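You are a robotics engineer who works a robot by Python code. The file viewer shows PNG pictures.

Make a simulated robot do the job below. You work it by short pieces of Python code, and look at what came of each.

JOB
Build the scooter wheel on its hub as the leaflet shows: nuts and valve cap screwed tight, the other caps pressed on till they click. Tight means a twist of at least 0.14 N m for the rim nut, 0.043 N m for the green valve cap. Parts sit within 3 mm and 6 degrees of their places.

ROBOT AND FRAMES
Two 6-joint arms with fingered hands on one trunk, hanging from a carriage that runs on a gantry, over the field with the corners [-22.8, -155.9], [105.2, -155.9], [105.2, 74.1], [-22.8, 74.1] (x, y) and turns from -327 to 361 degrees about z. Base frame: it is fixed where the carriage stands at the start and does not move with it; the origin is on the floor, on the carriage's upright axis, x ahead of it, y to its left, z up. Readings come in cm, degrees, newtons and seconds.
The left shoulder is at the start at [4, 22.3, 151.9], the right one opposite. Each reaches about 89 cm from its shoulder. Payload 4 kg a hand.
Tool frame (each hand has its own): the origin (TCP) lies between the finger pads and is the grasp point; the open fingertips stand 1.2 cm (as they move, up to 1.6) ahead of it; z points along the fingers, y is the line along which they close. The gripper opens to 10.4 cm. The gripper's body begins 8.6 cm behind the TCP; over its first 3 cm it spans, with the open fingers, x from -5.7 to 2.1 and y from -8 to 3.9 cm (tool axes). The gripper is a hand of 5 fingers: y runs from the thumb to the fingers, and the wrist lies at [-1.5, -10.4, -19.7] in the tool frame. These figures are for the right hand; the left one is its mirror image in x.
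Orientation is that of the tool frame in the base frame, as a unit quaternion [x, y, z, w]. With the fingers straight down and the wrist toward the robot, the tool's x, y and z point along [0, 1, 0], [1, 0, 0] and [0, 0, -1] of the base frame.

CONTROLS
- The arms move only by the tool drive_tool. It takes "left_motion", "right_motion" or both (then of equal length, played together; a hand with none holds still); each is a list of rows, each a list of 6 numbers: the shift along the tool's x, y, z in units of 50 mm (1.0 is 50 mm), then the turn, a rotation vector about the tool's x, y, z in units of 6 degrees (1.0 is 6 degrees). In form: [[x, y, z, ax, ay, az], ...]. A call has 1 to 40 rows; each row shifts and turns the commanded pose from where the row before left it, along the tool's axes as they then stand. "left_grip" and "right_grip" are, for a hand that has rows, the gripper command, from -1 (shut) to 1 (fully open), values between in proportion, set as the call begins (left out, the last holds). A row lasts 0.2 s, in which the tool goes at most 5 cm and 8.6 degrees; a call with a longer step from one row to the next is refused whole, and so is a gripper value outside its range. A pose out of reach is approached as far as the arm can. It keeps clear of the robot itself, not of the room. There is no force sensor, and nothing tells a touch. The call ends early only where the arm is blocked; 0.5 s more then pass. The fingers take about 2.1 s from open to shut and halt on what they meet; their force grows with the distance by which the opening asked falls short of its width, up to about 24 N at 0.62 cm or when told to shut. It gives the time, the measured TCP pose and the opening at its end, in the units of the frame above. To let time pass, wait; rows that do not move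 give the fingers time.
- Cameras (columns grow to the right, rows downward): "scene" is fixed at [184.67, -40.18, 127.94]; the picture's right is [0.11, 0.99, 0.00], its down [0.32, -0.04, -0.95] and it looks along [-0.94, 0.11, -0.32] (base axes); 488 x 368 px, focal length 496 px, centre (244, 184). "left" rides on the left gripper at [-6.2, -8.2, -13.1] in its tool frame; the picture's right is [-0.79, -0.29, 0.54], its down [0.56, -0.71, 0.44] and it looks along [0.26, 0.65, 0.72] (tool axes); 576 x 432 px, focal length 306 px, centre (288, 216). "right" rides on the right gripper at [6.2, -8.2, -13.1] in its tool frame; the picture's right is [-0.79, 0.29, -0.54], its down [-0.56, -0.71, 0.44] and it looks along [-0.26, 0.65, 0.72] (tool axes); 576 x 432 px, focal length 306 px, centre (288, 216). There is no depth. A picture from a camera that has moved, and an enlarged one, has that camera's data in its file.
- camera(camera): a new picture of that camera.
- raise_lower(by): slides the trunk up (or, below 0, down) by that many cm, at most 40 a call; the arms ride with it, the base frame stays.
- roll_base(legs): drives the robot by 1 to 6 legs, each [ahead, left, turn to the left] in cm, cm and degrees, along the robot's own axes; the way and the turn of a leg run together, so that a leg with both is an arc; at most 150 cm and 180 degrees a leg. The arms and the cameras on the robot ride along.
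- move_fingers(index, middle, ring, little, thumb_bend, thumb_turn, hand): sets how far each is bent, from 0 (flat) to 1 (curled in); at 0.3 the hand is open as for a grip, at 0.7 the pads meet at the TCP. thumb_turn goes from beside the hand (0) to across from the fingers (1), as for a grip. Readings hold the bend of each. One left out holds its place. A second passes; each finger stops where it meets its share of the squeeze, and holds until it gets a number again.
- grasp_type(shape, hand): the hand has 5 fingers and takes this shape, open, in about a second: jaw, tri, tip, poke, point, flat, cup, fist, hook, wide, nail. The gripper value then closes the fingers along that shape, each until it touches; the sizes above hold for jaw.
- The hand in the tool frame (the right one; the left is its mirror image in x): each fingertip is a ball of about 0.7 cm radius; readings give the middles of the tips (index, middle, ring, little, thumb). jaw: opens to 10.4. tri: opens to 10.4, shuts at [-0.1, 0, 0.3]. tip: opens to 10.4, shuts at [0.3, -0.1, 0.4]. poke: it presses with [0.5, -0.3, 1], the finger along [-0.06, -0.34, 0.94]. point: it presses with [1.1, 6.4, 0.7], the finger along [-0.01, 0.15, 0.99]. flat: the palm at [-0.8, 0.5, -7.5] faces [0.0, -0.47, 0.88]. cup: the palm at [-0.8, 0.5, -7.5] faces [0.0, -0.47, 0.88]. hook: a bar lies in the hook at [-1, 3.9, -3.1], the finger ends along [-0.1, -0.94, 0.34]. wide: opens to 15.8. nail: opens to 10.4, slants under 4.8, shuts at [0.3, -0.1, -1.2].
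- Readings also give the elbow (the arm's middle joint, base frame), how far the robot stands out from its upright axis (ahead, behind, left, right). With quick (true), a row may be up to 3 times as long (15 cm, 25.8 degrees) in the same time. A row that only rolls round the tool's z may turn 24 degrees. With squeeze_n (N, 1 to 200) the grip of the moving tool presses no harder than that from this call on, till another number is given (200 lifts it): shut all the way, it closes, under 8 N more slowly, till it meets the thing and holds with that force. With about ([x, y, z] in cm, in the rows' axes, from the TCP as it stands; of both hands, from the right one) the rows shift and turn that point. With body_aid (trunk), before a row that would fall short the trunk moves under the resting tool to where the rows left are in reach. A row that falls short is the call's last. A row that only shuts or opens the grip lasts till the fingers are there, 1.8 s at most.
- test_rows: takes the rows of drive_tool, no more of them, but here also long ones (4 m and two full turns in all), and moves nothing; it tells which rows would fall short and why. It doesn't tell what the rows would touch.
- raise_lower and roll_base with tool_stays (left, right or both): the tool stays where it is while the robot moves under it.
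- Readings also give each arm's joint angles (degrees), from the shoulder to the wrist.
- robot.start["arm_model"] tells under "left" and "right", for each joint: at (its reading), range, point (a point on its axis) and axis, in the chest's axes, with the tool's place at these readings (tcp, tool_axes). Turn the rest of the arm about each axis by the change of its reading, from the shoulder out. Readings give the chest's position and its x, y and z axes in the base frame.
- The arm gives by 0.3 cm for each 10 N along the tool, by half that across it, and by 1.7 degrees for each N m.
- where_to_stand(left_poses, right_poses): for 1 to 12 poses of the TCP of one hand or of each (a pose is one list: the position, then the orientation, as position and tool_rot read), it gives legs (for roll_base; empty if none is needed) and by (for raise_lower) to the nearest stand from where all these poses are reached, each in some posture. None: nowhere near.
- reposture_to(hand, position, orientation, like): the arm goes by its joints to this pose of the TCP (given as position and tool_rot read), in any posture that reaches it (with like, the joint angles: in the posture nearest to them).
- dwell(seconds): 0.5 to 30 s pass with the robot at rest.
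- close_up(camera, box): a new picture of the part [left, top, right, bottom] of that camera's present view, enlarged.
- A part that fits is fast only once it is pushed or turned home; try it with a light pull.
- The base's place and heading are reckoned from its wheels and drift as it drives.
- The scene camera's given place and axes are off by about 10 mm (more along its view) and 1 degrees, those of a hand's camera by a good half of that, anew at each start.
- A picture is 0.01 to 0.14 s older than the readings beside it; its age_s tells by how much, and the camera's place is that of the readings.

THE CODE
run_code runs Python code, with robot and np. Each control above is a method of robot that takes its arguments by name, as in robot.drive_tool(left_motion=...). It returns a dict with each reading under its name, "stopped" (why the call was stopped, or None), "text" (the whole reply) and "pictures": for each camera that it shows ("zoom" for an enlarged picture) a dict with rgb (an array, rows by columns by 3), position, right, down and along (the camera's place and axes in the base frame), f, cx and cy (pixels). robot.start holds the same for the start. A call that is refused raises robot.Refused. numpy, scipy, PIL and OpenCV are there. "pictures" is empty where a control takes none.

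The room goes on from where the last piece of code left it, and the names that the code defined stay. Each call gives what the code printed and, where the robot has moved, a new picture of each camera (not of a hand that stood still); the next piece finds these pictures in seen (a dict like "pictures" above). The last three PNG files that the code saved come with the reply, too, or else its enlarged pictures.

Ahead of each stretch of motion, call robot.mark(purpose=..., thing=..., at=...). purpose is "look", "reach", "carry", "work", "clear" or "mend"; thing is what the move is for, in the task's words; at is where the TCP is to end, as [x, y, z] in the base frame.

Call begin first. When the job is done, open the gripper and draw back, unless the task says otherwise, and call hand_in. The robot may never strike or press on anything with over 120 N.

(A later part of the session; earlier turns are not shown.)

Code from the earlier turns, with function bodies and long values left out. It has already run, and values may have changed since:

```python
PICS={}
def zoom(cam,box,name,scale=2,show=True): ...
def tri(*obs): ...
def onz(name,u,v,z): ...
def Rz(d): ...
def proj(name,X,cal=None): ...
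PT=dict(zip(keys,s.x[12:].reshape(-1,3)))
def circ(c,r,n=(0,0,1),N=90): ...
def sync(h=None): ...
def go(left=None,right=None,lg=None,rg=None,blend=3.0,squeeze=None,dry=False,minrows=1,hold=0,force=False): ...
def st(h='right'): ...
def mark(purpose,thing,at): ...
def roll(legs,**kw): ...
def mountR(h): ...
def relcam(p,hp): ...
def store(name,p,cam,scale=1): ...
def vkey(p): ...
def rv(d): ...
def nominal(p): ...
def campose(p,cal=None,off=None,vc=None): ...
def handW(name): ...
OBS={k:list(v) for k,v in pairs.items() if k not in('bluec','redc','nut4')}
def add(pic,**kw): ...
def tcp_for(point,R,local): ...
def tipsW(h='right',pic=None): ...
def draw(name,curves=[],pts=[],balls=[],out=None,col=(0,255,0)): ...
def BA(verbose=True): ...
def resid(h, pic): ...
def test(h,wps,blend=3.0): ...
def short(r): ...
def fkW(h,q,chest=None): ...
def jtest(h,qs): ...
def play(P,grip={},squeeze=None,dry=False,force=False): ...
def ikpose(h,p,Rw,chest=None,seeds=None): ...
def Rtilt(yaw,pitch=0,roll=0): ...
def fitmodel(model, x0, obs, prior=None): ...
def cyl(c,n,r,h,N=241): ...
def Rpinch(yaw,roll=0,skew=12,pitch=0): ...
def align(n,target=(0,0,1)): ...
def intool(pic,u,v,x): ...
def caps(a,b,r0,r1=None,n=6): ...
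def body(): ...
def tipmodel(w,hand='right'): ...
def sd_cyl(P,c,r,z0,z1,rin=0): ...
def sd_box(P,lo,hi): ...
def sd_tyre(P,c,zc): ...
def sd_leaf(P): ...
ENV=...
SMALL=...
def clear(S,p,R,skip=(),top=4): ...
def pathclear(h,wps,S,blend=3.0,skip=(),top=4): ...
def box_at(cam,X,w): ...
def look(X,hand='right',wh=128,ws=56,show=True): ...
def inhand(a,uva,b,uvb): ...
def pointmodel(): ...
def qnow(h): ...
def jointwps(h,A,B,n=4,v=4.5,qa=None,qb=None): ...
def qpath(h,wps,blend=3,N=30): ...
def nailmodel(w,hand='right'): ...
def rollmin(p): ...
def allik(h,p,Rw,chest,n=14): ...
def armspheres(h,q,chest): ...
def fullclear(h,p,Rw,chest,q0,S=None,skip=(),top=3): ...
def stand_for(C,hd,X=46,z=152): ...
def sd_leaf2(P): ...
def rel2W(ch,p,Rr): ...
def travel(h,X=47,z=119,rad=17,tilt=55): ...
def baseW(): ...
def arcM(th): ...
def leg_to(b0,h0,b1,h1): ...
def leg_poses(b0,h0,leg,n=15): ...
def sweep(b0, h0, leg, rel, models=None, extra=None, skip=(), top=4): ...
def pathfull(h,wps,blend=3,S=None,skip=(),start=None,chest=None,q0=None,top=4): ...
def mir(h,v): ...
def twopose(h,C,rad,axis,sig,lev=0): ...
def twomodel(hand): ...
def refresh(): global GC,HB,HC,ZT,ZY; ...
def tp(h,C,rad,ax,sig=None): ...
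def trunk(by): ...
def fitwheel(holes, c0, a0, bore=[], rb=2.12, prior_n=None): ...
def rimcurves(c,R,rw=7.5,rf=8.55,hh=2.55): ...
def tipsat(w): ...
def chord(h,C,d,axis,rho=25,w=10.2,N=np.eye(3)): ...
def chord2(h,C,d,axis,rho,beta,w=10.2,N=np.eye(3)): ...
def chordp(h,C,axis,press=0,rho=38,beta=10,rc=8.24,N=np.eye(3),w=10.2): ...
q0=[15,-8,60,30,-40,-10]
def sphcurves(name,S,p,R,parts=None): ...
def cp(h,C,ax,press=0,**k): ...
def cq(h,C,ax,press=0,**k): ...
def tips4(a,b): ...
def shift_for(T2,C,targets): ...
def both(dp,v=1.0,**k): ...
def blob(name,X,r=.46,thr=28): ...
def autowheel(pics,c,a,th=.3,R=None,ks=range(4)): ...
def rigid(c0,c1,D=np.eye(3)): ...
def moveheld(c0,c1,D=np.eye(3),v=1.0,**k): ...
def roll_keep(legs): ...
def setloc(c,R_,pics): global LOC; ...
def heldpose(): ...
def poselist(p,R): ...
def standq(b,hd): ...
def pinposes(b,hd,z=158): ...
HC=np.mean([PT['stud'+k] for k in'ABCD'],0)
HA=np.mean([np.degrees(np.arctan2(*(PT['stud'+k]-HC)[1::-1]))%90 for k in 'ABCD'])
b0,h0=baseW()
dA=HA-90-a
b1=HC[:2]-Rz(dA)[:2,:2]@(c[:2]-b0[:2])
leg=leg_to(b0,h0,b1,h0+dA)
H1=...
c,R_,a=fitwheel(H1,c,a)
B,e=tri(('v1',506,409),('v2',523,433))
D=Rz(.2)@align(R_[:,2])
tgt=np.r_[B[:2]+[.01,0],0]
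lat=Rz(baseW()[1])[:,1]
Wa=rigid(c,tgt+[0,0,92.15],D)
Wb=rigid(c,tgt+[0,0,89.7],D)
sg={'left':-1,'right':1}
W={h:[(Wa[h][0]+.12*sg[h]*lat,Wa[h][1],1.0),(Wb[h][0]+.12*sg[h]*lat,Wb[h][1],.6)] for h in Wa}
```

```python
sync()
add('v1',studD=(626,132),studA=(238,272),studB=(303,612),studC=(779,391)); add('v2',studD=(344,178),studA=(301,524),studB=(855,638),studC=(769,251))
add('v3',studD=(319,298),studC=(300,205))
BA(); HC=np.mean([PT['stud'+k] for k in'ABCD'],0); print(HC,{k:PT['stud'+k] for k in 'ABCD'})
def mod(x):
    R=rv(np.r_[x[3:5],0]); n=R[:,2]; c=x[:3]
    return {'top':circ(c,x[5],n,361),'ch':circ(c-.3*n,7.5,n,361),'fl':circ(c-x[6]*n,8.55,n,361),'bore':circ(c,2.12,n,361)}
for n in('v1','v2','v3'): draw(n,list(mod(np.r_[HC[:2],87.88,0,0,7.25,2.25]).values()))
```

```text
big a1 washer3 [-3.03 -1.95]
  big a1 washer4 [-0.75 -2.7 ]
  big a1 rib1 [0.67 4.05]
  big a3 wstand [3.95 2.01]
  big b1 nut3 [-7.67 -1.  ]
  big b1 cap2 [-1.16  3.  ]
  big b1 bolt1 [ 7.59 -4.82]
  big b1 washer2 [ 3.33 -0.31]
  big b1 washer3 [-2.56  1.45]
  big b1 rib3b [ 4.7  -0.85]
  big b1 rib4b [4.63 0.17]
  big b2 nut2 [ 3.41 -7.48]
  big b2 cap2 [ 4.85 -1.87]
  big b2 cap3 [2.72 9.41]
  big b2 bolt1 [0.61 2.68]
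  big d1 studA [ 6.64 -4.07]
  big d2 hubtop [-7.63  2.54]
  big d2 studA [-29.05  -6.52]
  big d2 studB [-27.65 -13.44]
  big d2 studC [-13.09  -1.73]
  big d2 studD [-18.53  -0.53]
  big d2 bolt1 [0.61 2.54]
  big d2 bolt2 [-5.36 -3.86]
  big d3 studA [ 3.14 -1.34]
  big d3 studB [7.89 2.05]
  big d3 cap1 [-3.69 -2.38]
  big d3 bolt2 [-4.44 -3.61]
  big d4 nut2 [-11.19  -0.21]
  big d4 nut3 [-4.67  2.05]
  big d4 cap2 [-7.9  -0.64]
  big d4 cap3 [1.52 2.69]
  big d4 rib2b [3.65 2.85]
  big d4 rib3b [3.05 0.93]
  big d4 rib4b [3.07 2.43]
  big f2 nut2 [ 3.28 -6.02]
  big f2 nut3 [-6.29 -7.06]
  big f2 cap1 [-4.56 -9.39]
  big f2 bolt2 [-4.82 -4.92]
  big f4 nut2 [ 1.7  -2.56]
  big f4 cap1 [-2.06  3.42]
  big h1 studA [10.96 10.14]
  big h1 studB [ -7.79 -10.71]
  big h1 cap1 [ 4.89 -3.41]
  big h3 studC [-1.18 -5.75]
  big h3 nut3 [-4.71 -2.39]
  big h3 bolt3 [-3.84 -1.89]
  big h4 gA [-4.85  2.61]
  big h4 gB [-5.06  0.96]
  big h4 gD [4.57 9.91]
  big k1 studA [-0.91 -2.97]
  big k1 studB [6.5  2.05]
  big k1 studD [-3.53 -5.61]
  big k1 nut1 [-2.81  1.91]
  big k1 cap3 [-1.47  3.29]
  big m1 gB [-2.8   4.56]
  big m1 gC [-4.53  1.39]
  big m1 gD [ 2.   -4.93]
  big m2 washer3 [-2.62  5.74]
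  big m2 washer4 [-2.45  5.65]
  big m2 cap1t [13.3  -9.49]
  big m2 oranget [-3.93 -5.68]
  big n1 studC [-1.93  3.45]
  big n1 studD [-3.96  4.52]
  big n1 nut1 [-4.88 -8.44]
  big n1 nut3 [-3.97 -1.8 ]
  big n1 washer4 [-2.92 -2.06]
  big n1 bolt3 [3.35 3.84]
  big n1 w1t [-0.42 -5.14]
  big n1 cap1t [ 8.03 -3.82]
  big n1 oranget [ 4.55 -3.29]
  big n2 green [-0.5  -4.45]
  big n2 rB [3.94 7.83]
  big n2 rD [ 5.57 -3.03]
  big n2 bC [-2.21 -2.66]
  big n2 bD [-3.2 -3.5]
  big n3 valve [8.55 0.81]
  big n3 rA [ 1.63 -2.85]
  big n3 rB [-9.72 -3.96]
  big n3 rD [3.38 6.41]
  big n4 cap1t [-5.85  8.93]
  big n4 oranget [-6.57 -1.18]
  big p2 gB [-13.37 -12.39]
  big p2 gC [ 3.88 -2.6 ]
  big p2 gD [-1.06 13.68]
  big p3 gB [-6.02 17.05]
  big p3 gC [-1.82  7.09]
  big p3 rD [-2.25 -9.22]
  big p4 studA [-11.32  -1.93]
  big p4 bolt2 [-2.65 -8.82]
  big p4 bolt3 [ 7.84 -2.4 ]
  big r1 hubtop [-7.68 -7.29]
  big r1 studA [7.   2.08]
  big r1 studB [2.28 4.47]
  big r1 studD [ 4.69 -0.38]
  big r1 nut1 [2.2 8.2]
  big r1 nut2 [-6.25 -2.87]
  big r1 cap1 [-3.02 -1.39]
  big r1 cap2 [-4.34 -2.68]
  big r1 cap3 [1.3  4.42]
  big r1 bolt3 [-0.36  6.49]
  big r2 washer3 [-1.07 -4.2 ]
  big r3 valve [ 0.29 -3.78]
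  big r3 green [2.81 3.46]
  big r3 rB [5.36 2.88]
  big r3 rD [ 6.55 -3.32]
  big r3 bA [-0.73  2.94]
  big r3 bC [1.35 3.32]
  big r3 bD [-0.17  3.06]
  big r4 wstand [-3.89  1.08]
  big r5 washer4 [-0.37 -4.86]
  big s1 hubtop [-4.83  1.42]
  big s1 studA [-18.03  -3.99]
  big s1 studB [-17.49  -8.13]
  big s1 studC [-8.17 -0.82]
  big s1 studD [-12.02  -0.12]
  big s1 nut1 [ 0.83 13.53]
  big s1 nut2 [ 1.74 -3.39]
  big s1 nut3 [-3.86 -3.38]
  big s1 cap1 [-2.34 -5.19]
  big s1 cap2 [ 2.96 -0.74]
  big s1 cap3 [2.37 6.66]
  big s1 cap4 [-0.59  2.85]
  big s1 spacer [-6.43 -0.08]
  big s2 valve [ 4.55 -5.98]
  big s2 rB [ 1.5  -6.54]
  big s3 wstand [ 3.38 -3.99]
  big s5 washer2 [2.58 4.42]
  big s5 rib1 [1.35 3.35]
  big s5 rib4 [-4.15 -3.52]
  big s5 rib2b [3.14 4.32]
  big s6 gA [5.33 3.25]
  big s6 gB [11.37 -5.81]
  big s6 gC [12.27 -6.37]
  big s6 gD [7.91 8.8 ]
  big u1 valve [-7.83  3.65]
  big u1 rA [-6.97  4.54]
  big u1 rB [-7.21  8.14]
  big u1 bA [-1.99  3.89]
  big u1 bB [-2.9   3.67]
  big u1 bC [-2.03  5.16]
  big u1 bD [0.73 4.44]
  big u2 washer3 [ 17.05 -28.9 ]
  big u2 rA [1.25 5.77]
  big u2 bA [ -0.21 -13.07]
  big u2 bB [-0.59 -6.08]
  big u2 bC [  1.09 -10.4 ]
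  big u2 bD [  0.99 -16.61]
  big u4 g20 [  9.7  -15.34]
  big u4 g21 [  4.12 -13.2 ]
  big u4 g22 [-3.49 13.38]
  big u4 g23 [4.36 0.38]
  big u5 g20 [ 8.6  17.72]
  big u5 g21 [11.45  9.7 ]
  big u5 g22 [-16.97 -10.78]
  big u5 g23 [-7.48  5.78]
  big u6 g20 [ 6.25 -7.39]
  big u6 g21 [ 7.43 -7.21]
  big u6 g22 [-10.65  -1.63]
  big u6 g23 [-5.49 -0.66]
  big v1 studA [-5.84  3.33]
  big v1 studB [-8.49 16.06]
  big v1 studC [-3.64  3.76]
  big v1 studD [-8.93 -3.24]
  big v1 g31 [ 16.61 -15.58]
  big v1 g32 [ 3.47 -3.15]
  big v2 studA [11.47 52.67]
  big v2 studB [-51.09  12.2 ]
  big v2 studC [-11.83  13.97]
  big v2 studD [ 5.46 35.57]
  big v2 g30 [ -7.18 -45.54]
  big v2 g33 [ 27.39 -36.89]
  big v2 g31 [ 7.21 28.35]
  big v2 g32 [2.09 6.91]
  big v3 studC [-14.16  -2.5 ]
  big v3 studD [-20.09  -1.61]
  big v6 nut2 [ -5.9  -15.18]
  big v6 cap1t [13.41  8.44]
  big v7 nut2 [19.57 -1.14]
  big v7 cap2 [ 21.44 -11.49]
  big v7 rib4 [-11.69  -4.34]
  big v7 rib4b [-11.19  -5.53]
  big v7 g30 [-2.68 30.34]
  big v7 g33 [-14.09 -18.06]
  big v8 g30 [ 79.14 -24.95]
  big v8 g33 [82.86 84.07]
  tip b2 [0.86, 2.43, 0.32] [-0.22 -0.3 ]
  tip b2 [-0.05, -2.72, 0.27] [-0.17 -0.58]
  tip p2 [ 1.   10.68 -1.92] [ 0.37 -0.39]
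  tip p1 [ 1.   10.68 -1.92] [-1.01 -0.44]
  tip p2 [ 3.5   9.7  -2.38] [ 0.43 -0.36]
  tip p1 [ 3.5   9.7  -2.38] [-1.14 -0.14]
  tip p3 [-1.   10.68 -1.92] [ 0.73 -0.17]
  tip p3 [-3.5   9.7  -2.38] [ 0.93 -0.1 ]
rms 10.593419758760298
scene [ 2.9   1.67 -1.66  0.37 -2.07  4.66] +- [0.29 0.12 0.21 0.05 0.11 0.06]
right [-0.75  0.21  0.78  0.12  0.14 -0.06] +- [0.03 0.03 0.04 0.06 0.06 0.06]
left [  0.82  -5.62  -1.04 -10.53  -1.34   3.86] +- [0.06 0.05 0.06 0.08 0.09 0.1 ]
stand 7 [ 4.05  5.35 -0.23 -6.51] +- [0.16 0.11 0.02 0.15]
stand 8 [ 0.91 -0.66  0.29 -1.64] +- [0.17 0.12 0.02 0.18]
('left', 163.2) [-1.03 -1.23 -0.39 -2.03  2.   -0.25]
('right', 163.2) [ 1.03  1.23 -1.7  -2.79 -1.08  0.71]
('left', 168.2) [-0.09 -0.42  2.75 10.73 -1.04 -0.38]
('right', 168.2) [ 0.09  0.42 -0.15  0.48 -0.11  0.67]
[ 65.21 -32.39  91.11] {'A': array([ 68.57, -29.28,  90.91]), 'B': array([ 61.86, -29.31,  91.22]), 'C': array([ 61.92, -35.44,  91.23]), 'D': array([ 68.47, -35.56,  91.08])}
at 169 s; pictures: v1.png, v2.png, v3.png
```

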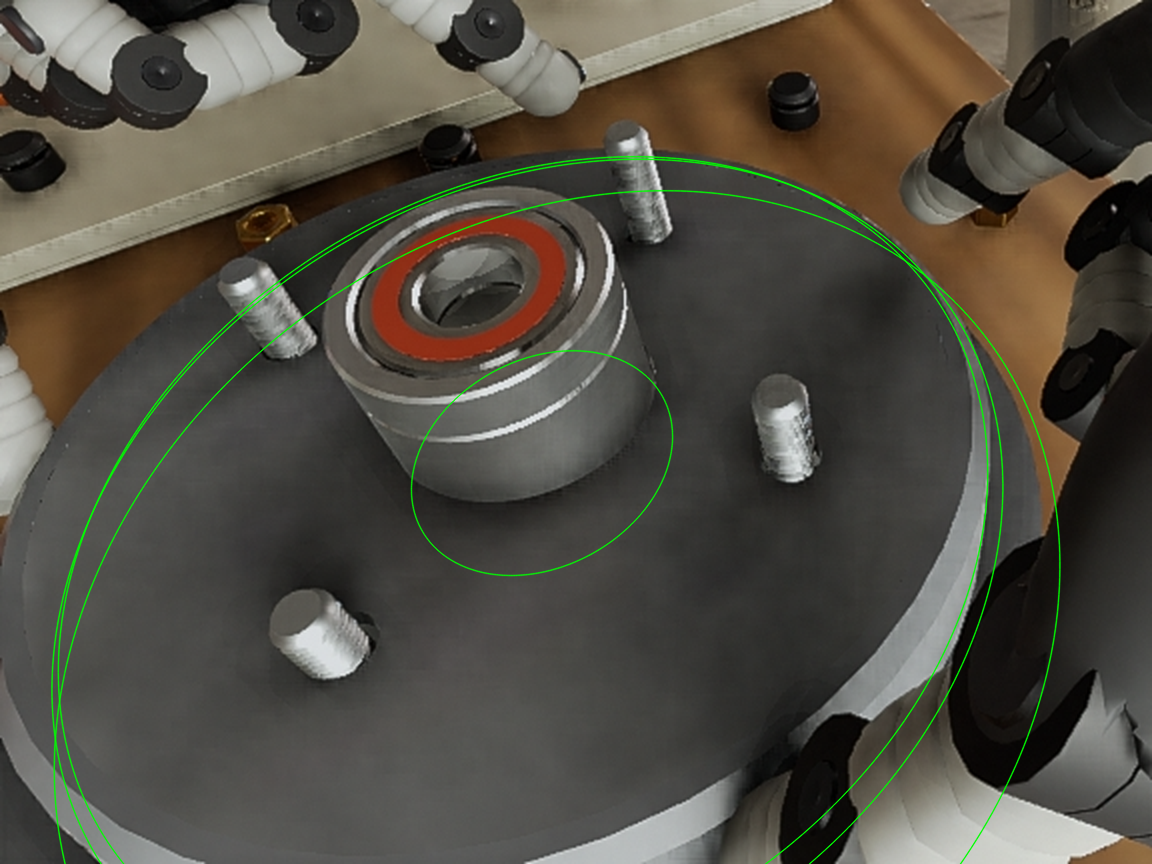

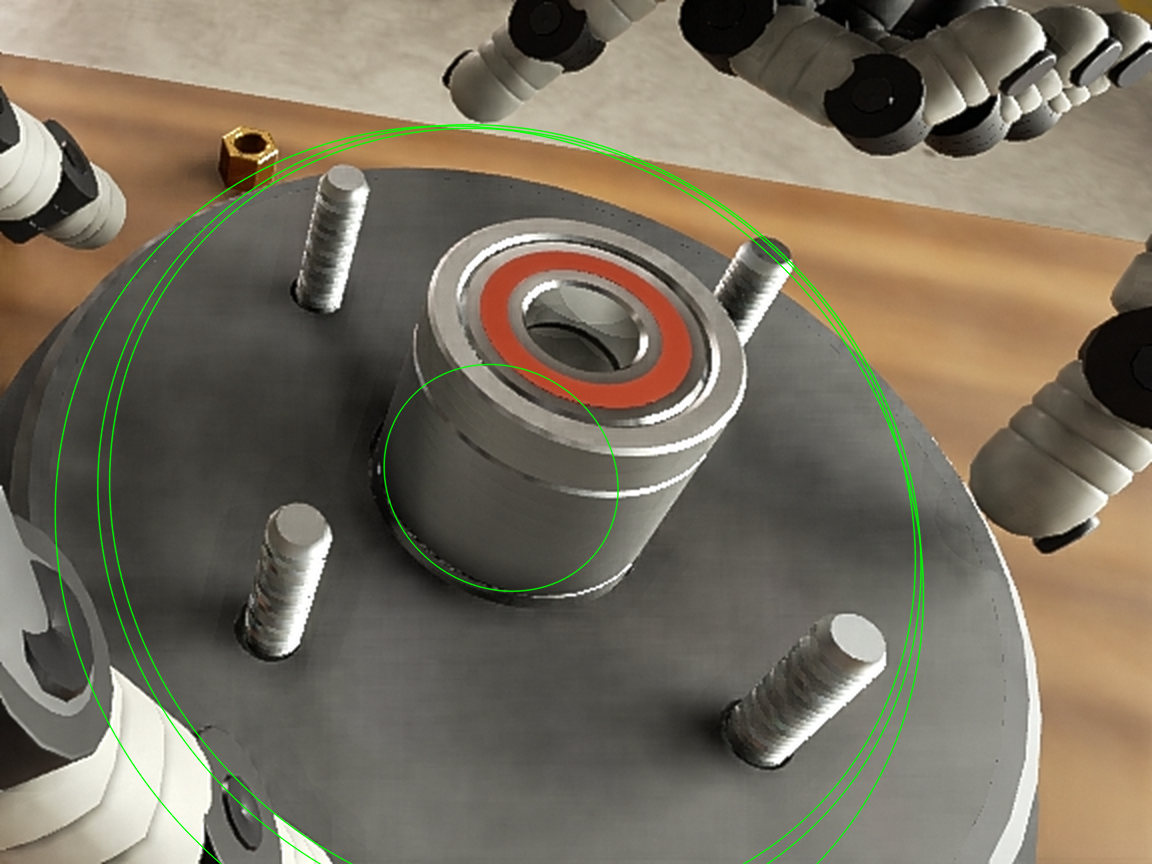

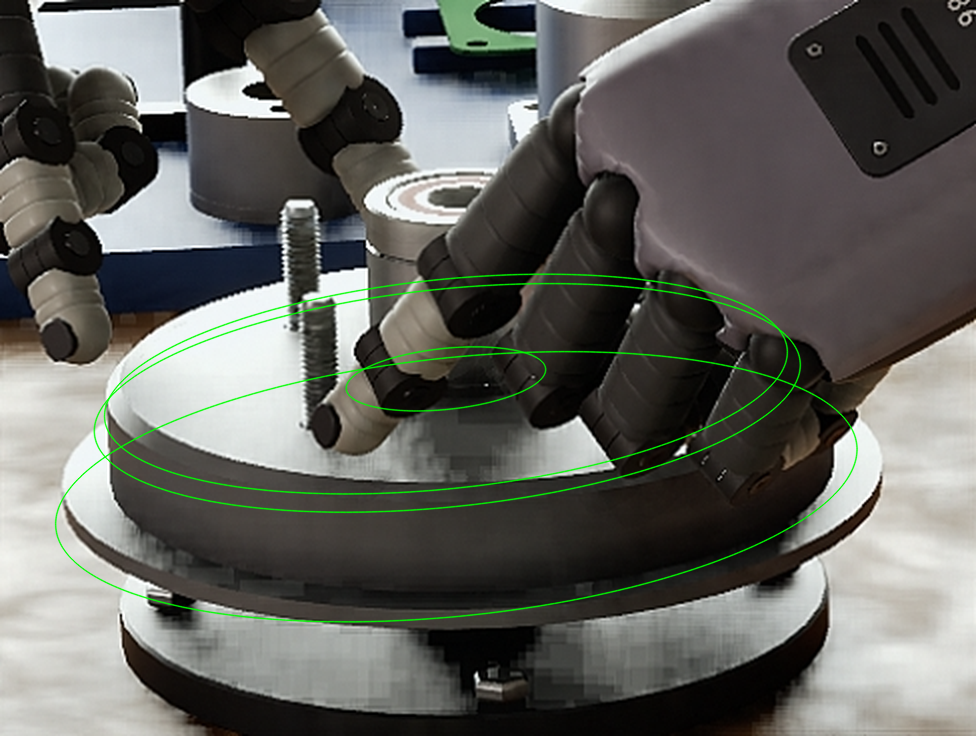

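```python
for k in range(4): OBS.pop('g3%d'%k,None); PT.pop('g3%d'%k,None)
import io, contextlib
for i in range(2):
    with contextlib.redirect_stdout(io.StringIO()): BA()
BA()
_store=store
def store(name,p,cam,scale=1):
    if any(o[0]==name for v in OBS.values() for o in v): raise KeyError('picture name in use: '+name)
    return _store(name,p,cam,scale)
HC=np.mean([PT['stud'+k] for k in'ABCD'],0); print(HC,{k:PT['stud'+k] for k in 'ABCD'})
for n in('v1','v2','v3'): draw(n,list(mod(np.r_[HC[:2],87.88,0,0,7.25,2.25]).values()))
```

```text
tip b2 [-0.05, -2.72, 0.27] [ 0.12 -0.1 ]
  tip p1 [ 3.5   9.7  -2.38] [-0.01 -0.11]
rms 0.5735431105360084
scene [-0.01  0.32 -0.64 -0.22 -0.47  0.88] +- [0.29 0.12 0.21 0.05 0.11 0.07]
right [-0.69  0.2   0.31 -0.02 -0.05  0.04] +- [0.03 0.03 0.04 0.06 0.06 0.07]
left [ 0.05  0.49 -0.21  0.3   0.51  0.11] +- [0.06 0.05 0.06 0.09 0.09 0.1 ]
stand 7 [ 0.14  0.24  0.   -0.1 ] +- [0.18 0.17 0.02 0.18]
stand 8 [ 0.15  0.25  0.   -0.14] +- [0.17 0.12 0.02 0.18]
('left', 163.2) [ 0.01 -0.02  0.02 -0.05 -0.01  0.03]
('right', 163.2) [-0.01  0.02  0.01  0.04  0.   -0.01]
('left', 168.2) [-0.   -0.03  0.05 -0.06  0.02  0.03]
('right', 168.2) [ 0.    0.03 -0.04 -0.    0.04 -0.01]
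[ 65.77 -31.33  90.57] {'A': array([ 69.02, -28.07,  90.58]), 'B': array([ 62.51, -28.08,  90.56]), 'C': array([ 62.51, -34.58,  90.57]), 'D': array([ 69.03, -34.59,  90.57])}
at 169 s; pictures: v1.png, v2.png, v3.png
```

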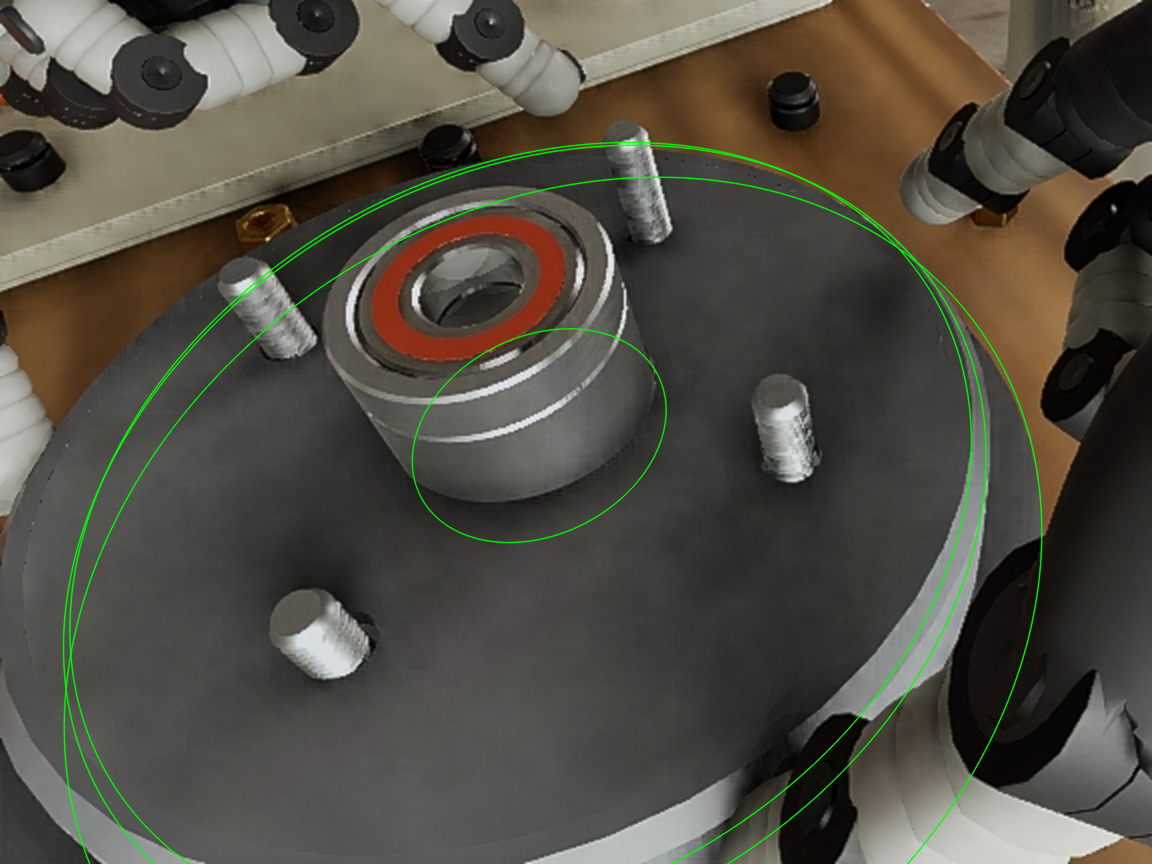

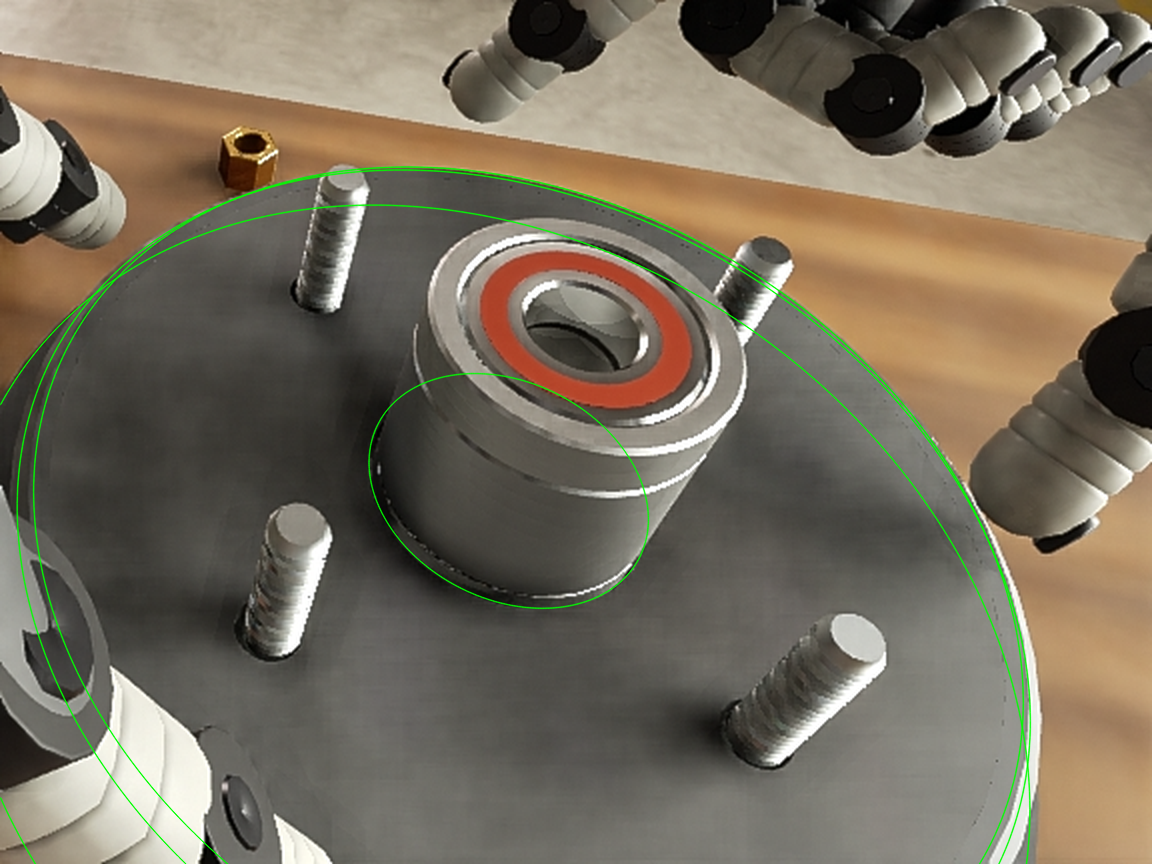

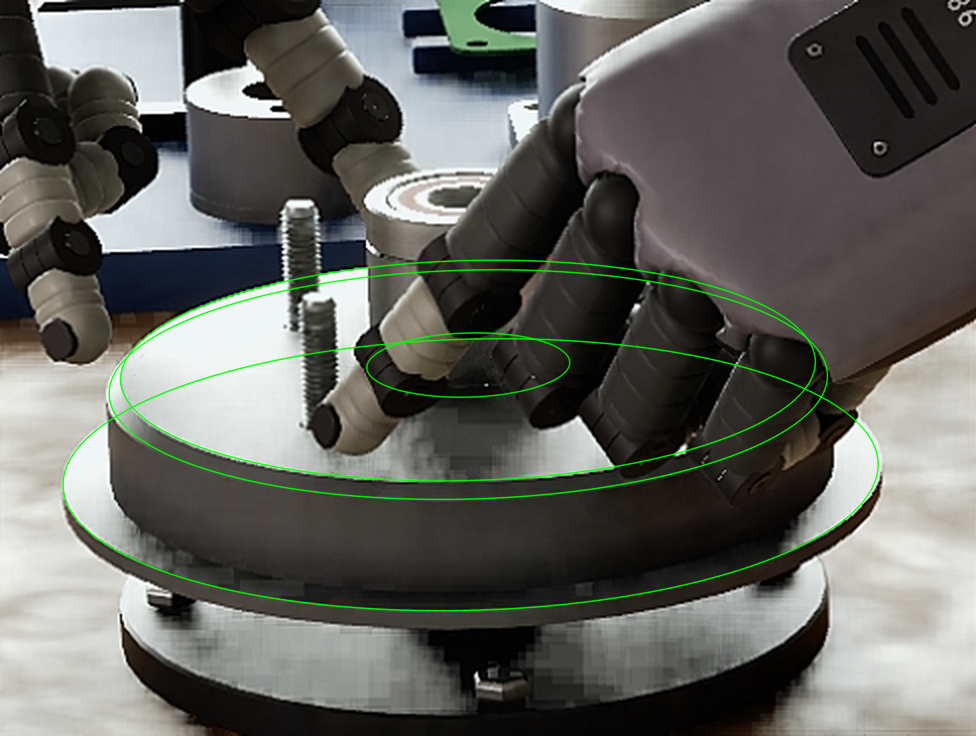

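```python
NP=[0]
def shot(cam,box,show=True):
    NP[0]+=1; n=cam[0].upper()+'x%d'%NP[0]; zoom(cam,box,n,show=show); return n
n=shot('right',[80,145,330,395],False); draw(n,list(mod(np.r_[HC[:2],87.88,0,0,7.25,2.25]).values())); print(n)
BC=np.mean([PT['b'+k] for k in 'ABCD'],0); print(BC,[np.degrees(np.arctan2(*(PT['b'+k]-BC)[1::-1]))%90 for k in 'ABCD'])
n=shot('scene',[325,220,425,285]); print(n)
for k,p in PICS.items():
    if p['cam']!='scene':
        uv=proj(k,BC); cc,Rc=campose(p); z=(BC-cc)@Rc[:,2]
        if z>0 and 0<uv[0]<1152 and 0<uv[1]<864: print(k,p['cam'],p['clock'],cc.round(),uv.round(),round(p['f']*p['scale']/z,1))
```

```text
Rx1
[97.77 -5.85 83.99] [np.float64(45.0255114093512), np.float64(45.18529145649438), np.float64(45.12994507350223), np.float64(45.11987002238327)]
Sx2
r3 right 0.0 [ 37. -40. 130.] [718.  99.] 27.4
f1 right 21.8 [ 71. -28.  97.] [1035.  165.] 36.7
h3 right 31.8 [ 61. -38. 107.] [1108.  258.] 17.5
L2 left 96.1 [ 87.  37. 135.] [250. 263.] 4.6
n2 left 102.8 [ 38.   6. 135.] [591. 266.] 24.8
L3 left 105.5 [ 42.   4. 107.] [917. 478.] 11.4
l_now left 114.1 [ 44.   3. 115.] [828. 421.] 10.5
u1 right 123.4 [ 57. -18. 102.] [952. 136.] 16.8
u2 left 123.4 [ 48.   2. 102.] [638.  96.] 13.1
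u7 right 135.1 [ 57. -18. 102.] [950. 134.] 16.7
u8 left 135.1 [ 48.   2. 102.] [637.  95.] 13.1
u9 right 142.3 [ 56. -18.  98.] [998.  56.] 18.5
u10 left 142.3 [49.  1. 98.] [632.  36.] 14.2
at 169 s; pictures: Rx1.png, Sx2.png
```

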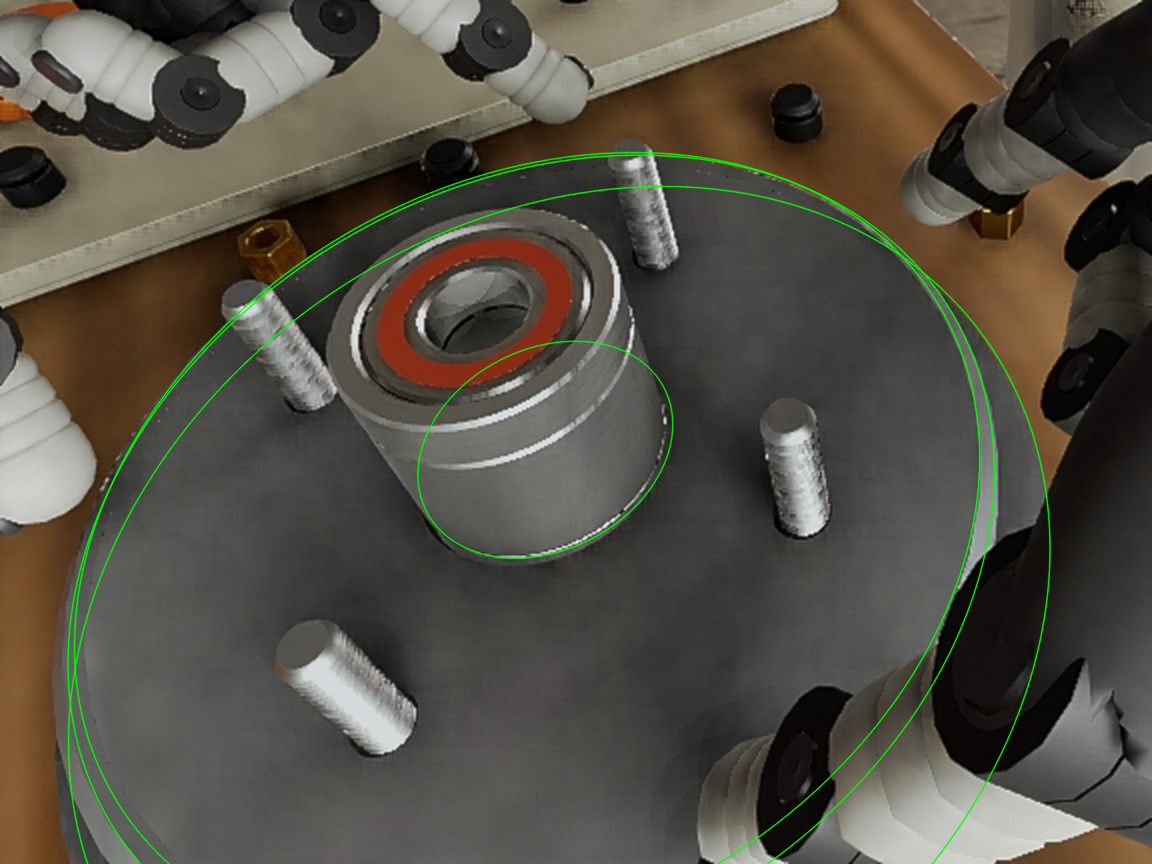

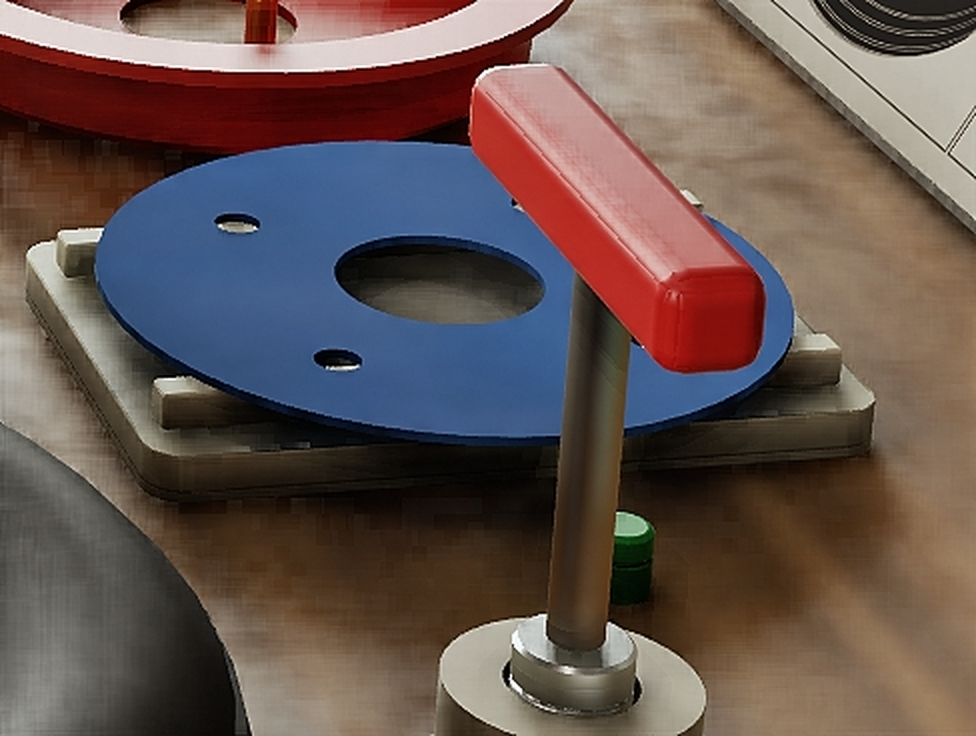

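```python
for nm,uv,z in(('rail1 end',(57,236),83.8),('rail1 end',(63,229),83.8),('rail2 end',(163,394),83.8),('rail2 end',(153,380),83.8),('rail2 far',(841,349),83.8),('rail2 far',(828,335),83.8),('rail1 far',(693,192),83.8),('rest',(165,453),83.03),('rest',(874,400),83.03),('rest',(27,255),83.03),('green',(627,523),83.35)):
    print(nm,onz('Sx2',*uv,z))
print(SMALL)
ZT=PT['washer3'][2]-1.15; ZY=ZT+1; print(ZT)
ENV['grey']=lambda P:np.minimum(sd_cyl(P,HC[:2],7.5,85.3,87.88),sd_cyl(P,HC[:2],8.55,85.3,85.63))
ENV['blue']=lambda P:sd_cyl(P,BC[:2],6.95,BC[2]-.2,BC[2])
ENV['rest']=lambda P:sd_box(P,[92.55,-13.3,ZT],[102.85,1.55,ZT+1])
ENV['rails']=lambda P:np.minimum(sd_box(P,[93.9,-12.75,ZT],[94.7,1.1,BC[2]-.2]),sd_box(P,[100.85,-12.75,ZT],[101.65,1.1,BC[2]-.2]))
def tipmodel2(w,hand):
    S=tipmodel(w,'right'); I,T=tipsat(w)
    pip=np.array([1.05,I[1]-.55,-3.6]) if w>8 else S['index'][5,:3]; dip=np.array([1.05,I[1]-.05,-1.0]) if w>8 else S['index'][8,:3]
    S['index']=np.array(caps((1.0,3.2,-8.1),pip,.85)+caps(pip,dip,.82,.8,3)+caps(dip,I,.72,.7,3))
    S['thumb'][-3:,:3]+=np.linspace(0,1,3)[:,None]*(T-S['thumb'][-1,:3]); S['thumb'][-1,3]=.8
    if hand=='left':
        for v in S.values(): v[:,0]*=-1
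    return S
TM={h:tipmodel2(10.2,h) for h in('left','right')}
for hd in(20,28,35,42,50):
  for beta in(0,6,12,20):
    ch=stand_for(BC,hd,51.3,151); o=[]
    for h in('left','right'):
        q,e,cl=fullclear(h,*chordp(h,[BC[0],BC[1],83.8],hd,-.4,rho=38,beta=beta,rc=7.69),ch,q0,TM[h],skip=('blue','table','rest'),top=2); o.append(cl)
    print(hd,beta,ch[0][:2].round(),o)
```

```text
rail1 end [ 94.26 -12.94  83.8 ]
rail1 end [ 93.94 -12.72  83.8 ]
rail2 end [101.68 -12.87  83.8 ]
rail2 end [101.06 -12.89  83.8 ]
rail2 far [101.69   1.08  83.8 ]
rail2 far [101.06   1.09  83.8 ]
rail1 far [94.08  1.14 83.8 ]
rest [102.67 -13.1   83.03]
rest [102.48   1.49  83.03]
rest [ 93.5  -13.35  83.03]
green [107.22  -5.54  83.35]
{'cap2': (array([ 80.52, -31.45]), 0.75, np.float64(83.40746810257419)), 'cap3': (array([ 77.48, -41.09]), 0.75, np.float64(83.40613574599759)), 'cap4': (array([ 86.79, -37.33]), 0.75, np.float64(84.37149244855752)), 'nut1': (array([ 71.09, -43.98]), 0.75, np.float64(83.26270667609624)), 'nut2': (array([ 79.84, -26.36]), 0.75, np.float64(83.25960160256568)), 'nut3': (array([ 87.59, -27.6 ]), 0.75, np.float64(84.29874879436913)), 'green': (array([107.23,  -5.52]), 0.65, np.float64(83.50962918570909)), 'orange': (array([ 91.8, -20.9]), 2.45, 84.45), 'nut4': (array([ 93.2, -46.6]), 0.9, 83.5), 'cap1': (array([ 85.5, -20.8]), 0.75, 84.5)}
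81.98349715805107
20 0 [ 50. -23.] [[(-1.0, 'curl', 'leaflet'), (-0.8, 'palm', 'leaflet')], [(-0.58, 'thumb', 'rails'), (0.29, 'curl', 'tyre')]]
20 6 [ 50. -23.] [[(-1.18, 'curl', 'leaflet'), (-1.03, 'palm', 'leaflet')], [(-0.18, 'thumb', 'rails'), (0.01, 'curl', 'tyre')]]
20 12 [ 50. -23.] [[(-1.74, 'wrist', 'leaflet'), (-1.23, 'forearm', 'leaflet')], [(0.06, 'curl', 'tyre'), (0.09, 'palm', 'tyre')]]
20 20 [ 50. -23.] [[(-3.56, 'wrist', 'leaflet'), (-1.64, 'forearm', 'leaflet')], [(0.43, 'palm', 'tyre'), (0.54, 'index', 'green')]]
28 0 [ 52. -30.] [[(-0.51, 'curl', 'leaflet'), (-0.24, 'palm', 'leaflet')], [(-0.03, 'curl', 'tyre'), (0.04, 'thumb', 'rails')]]
28 6 [ 52. -30.] [[(-0.88, 'curl', 'leaflet'), (-0.67, 'palm', 'leaflet')], [(0.12, 'palm', 'tyre'), (0.14, 'curl', 'tyre')]]
28 12 [ 52. -30.] [[(-1.11, 'curl', 'leaflet'), (-0.95, 'palm', 'leaflet')], [(0.43, 'palm', 'tyre'), (0.48, 'index', 'green')]]
28 20 [ 52. -30.] [[(-1.72, 'wrist', 'leaflet'), (-1.19, 'curl', 'leaflet')], [(0.34, 'index', 'green'), (0.83, 'thumb', 'tray')]]
35 0 [ 56. -35.] [[(0.13, 'curl', 'leaflet'), (0.16, 'thumb', 'red')], [(0.15, 'palm', 'tyre'), (0.2, 'curl', 'tyre')]]
35 6 [ 56. -35.] [[(-0.41, 'curl', 'leaflet'), (-0.14, 'palm', 'leaflet')], [(0.38, 'index', 'green'), (0.51, 'palm', 'tyre')]]
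35 12 [ 56. -35.] [[(-0.81, 'curl', 'leaflet'), (-0.58, 'palm', 'leaflet')], [(0.27, 'index', 'green'), (0.85, 'thumb', 'tray')]]
35 20 [ 56. -35.] [[(-1.12, 'curl', 'leaflet'), (-0.96, 'palm', 'leaflet')], [(0.6, 'index', 'green'), (0.89, 'palm', 'wrench')]]
42 0 [ 60. -40.] [[(-0.06, 'thumb', 'red'), (0.96, 'curl', 'leaflet')], [(0.28, 'index', 'green'), (0.58, 'palm', 'tyre')]]
42 6 [ 60. -40.] [[(0.08, 'thumb', 'red'), (0.26, 'curl', 'leaflet')], [(0.27, 'index', 'green'), (0.88, 'thumb', 'tray')]]
42 12 [ 60. -40.] [[(-0.3, 'curl', 'leaflet'), (-0.02, 'palm', 'leaflet')], [(0.51, 'index', 'green'), (0.91, 'thumb', 'tray')]]
42 20 [ 60. -40.] [[(-0.83, 'curl', 'leaflet'), (-0.62, 'palm', 'leaflet')], [(-0.5, 'curl', 'wrench'), (-0.39, 'palm', 'wrench')]]
50 0 [ 65. -45.] [[(-0.02, 'thumb', 'red'), (1.38, 'curl', 'rails')], [(0.31, 'index', 'green'), (0.91, 'thumb', 'tray')]]
50 6 [ 65. -45.] [[(-0.1, 'thumb', 'red'), (1.23, 'curl', 'rails')], [(0.66, 'index', 'green'), (0.67, 'palm', 'wrench')]]
50 12 [ 65. -45.] [[(-0.02, 'thumb', 'red'), (0.52, 'curl', 'leaflet')], [(-0.55, 'curl', 'wrench'), (-0.44, 'palm', 'wrench')]]
50 20 [ 65. -45.] [[(-0.27, 'curl', 'leaflet'), (0.01, 'palm', 'leaflet')], [(-1.39, 'palm', 'wrench'), (-1.07, 'curl', 'wrench')]]
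at 169 s; pictures: none, as the robot has not moved
```

```python
def tipmodel2(w,hand):
    S=tipmodel(w,'right'); I,T=tipsat(w)
    pip=np.array([1.05,np.interp(w,[3.5,10.2],[3.75,5.15]),np.interp(w,[3.5,10.2],[-3.3,-3.6])]); dip=np.array([1.0,np.interp(w,[3.5,10.2],[3.2,5.65]),-.95])
    S['index']=np.array(caps((1.0,3.2,-8.1),pip,.85)+caps(pip,dip,.82,.8,3)+caps(dip,I,.72,.7,3))
    S['thumb'][-3:,:3]+=np.linspace(0,1,3)[:,None]*(T-S['thumb'][-1,:3]); S['thumb'][-1,3]=.8
    if hand=='left':
        for v in S.values(): v[:,0]*=-1
    return S
for w in(7.5,8.5):
 TMw={h:tipmodel2(w+.6,h) for h in('left','right')}
 for hd in(38,42):
  for rho,beta in((30,0),(30,5),(26,8),(34,0)):
    ch=stand_for(BC,hd,55,151); o=[]
    for h in('left','right'):
        q,e,cl=fullclear(h,*chordp(h,[BC[0],BC[1],83.8],hd,-.2,rho=rho,beta=beta,rc=7.69,w=w),ch,q0,TMw[h],skip=('blue','table','rest'),top=3); o.append([(d,a[:2],k) for d,a,k in cl])
    print(w,hd,rho,beta,o)
for X,z in((51.5,152),(51.5,154),(55,151),(55,149),(58,147)):
  for rho,beta in((30,0),(30,5),(26,8),(34,0)):
    o=[]
    for zz in(83.8,87,89):
        e,q=ikpose('right',*chordp('right',[X,0,zz],0,0,rho,beta,7.69,w=8),chest=[0,0,z,0],seeds=[[15,-8,60,30,-40,-10]]); o.append((float(e),q[:3].astype(int).tolist(),round(float(q[1]-rollmin(q[0])),1)))
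    print(X,z,rho,beta,o)
```

```text
7.5 38 30 0 [[(0.43, 'th', 'red'), (0.61, 'cu', 'leaflet'), (1.32, 'pa', 'leaflet')], [(0.77, 'cu', 'tyre'), (0.89, 'th', 'tray'), (0.99, 'pa', 'tyre')]]
7.5 38 30 5 [[(0.15, 'cu', 'leaflet'), (0.75, 'pa', 'leaflet'), (0.79, 'th', 'red')], [(0.92, 'th', 'tray'), (1.1, 'in', 'green'), (1.28, 'cu', 'tyre')]]
7.5 38 26 8 [[(0.27, 'cu', 'leaflet'), (1.07, 'pa', 'leaflet'), (1.1, 'th', 'red')], [(0.76, 'in', 'green'), (0.97, 'th', 'tray'), (1.21, 'th', 'rails')]]
7.5 38 34 0 [[(0.29, 'cu', 'leaflet'), (0.36, 'th', 'red'), (0.74, 'pa', 'leaflet')], [(0.21, 'cu', 'tyre'), (0.25, 'pa', 'tyre'), (0.89, 'th', 'tray')]]
7.5 42 30 0 [[(0.21, 'th', 'red'), (1.04, 'cu', 'leaflet'), (1.79, 'in', 'rails')], [(0.92, 'th', 'tray'), (1.17, 'cu', 'tyre'), (1.2, 'in', 'green')]]
7.5 42 30 5 [[(0.48, 'th', 'red'), (0.52, 'cu', 'leaflet'), (1.21, 'pa', 'leaflet')], [(0.65, 'in', 'green'), (1.0, 'th', 'tray'), (1.07, 'th', 'rails')]]
7.5 42 26 8 [[(0.59, 'cu', 'leaflet'), (0.76, 'th', 'red'), (1.48, 'pa', 'leaflet')], [(0.39, 'in', 'green'), (0.69, 'pa', 'wrench'), (0.69, 'th', 'rails')]]
7.5 42 34 0 [[(0.13, 'th', 'red'), (0.73, 'cu', 'leaflet'), (1.29, 'pa', 'leaflet')], [(0.51, 'pa', 'tyre'), (0.59, 'cu', 'tyre'), (0.92, 'th', 'tray')]]
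8.5 38 30 0 [[(0.27, 'th', 'red'), (0.84, 'cu', 'leaflet'), (1.55, 'pa', 'leaflet')], [(0.88, 'th', 'tray'), (1.09, 'cu', 'tyre'), (1.15, 'in', 'green')]]
8.5 38 30 5 [[(0.41, 'cu', 'leaflet'), (0.56, 'th', 'red'), (1.0, 'pa', 'leaflet')], [(0.6, 'in', 'green'), (0.87, 'th', 'tray'), (1.57, 'pa', 'tyre')]]
8.5 38 26 8 [[(0.53, 'cu', 'leaflet'), (0.83, 'th', 'red'), (1.17, 'in', 'rails')], [(0.35, 'in', 'green'), (0.89, 'th', 'tray'), (1.49, 'pa', 'wrench')]]
8.5 38 34 0 [[(0.2, 'th', 'red'), (0.53, 'cu', 'leaflet'), (0.97, 'pa', 'leaflet')], [(0.5, 'cu', 'tyre'), (0.51, 'pa', 'tyre'), (0.88, 'th', 'tray')]]
8.5 42 30 0 [[(0.12, 'th', 'red'), (1.26, 'cu', 'leaflet'), (1.77, 'cu', 'rails')], [(0.69, 'in', 'green'), (0.88, 'th', 'tray'), (1.49, 'cu', 'tyre')]]
8.5 42 30 5 [[(0.31, 'th', 'red'), (0.76, 'cu', 'leaflet'), (1.44, 'pa', 'leaflet')], [(0.27, 'in', 'green'), (0.9, 'th', 'tray'), (1.24, 'pa', 'wrench')]]
8.5 42 26 8 [[(0.54, 'th', 'red'), (0.84, 'cu', 'leaflet'), (1.7, 'in', 'rails')], [(0.15, 'in', 'green'), (0.79, 'pa', 'wrench'), (0.95, 'th', 'tray')]]
8.5 42 34 0 [[(0.03, 'th', 'red'), (0.95, 'cu', 'leaflet'), (1.5, 'pa', 'leaflet')], [(0.69, 'in', 'green'), (0.78, 'pa', 'tyre'), (0.88, 'th', 'tray')]]
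51.5 152 30 0 [(0.0, [15, -11, 48], -1.5), (0.0, [10, -12, 60], -2.5), (0.0, [9, -13, 66], -3.5)]
51.5 152 30 5 [(0.0, [18, -9, 45], 0.5), (0.0, [13, -11, 58], -1.5), (0.0, [11, -11, 64], -1.5)]
51.5 152 26 8 [(0.0, [19, -10, 44], -0.1), (0.0, [14, -12, 57], -2.5), (0.0, [12, -12, 63], -2.5)]
51.5 152 34 0 [(0.0, [15, -9, 48], 0.5), (0.0, [11, -10, 60], -0.5), (0.0, [9, -11, 66], -1.5)]
51.5 154 30 0 [(0.0, [19, -10, 39], -0.1), (0.0, [13, -11, 53], -1.5), (0.0, [10, -12, 60], -2.5)]
51.5 154 30 5 [(0.0, [23, -8, 33], 3.3), (0.0, [16, -10, 50], -0.5), (0.0, [13, -11, 58], -1.5)]
51.5 154 26 8 [(0.0, [24, -9, 32], 2.6), (0.0, [17, -11, 49], -1.5), (0.0, [14, -12, 57], -2.5)]
51.5 154 34 0 [(0.0, [20, -8, 37], 2.2), (0.0, [13, -10, 53], -0.5), (0.0, [11, -10, 60], -0.5)]
55 151 30 0 [(0.0, [22, -10, 40], 0.9), (0.0, [17, -12, 53], -2.5), (0.0, [15, -12, 60], -2.5)]
55 151 30 5 [(0.0, [26, -9, 34], 3.4), (0.0, [20, -10, 50], 0.2), (0.0, [18, -11, 57], -1.5)]
55 151 26 8 [(0.0, [28, -10, 32], 3.2), (0.0, [21, -11, 49], -0.4), (0.0, [19, -12, 56], -2.1)]
55 151 34 0 [(0.0, [23, -9, 38], 2.3), (0.0, [17, -10, 53], -0.5), (0.0, [15, -11, 60], -1.5)]
55 149 30 0 [(0.0, [18, -11, 49], -1.5), (0.0, [15, -12, 60], -2.5), (0.0, [13, -13, 66], -3.5)]
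55 149 30 5 [(0.0, [22, -10, 45], 0.9), (0.0, [18, -11, 57], -1.5), (0.0, [16, -11, 63], -1.5)]
55 149 26 8 [(0.0, [23, -11, 44], 0.3), (0.0, [19, -12, 56], -2.1), (0.0, [17, -12, 62], -2.5)]
55 149 34 0 [(0.0, [19, -9, 48], 0.9), (0.0, [15, -11, 60], -1.5), (0.0, [13, -11, 65], -1.5)]
58 147 30 0 [(0.0, [23, -11, 46], 0.3), (0.0, [19, -12, 57], -2.1), (0.0, [18, -13, 63], -3.5)]
58 147 30 5 [(0.0, [27, -9, 41], 3.8), (0.0, [22, -11, 54], -0.1), (0.0, [21, -11, 60], -0.4)]
58 147 26 8 [(0.0, [28, -10, 39], 3.2), (0.0, [24, -11, 52], 0.6), (0.0, [22, -12, 58], -1.1)]
58 147 34 0 [(0.0, [24, -9, 45], 2.6), (0.0, [20, -10, 57], 0.2), (0.0, [18, -11, 63], -1.5)]
at 169 s; pictures: none, as the robot has not moved
```

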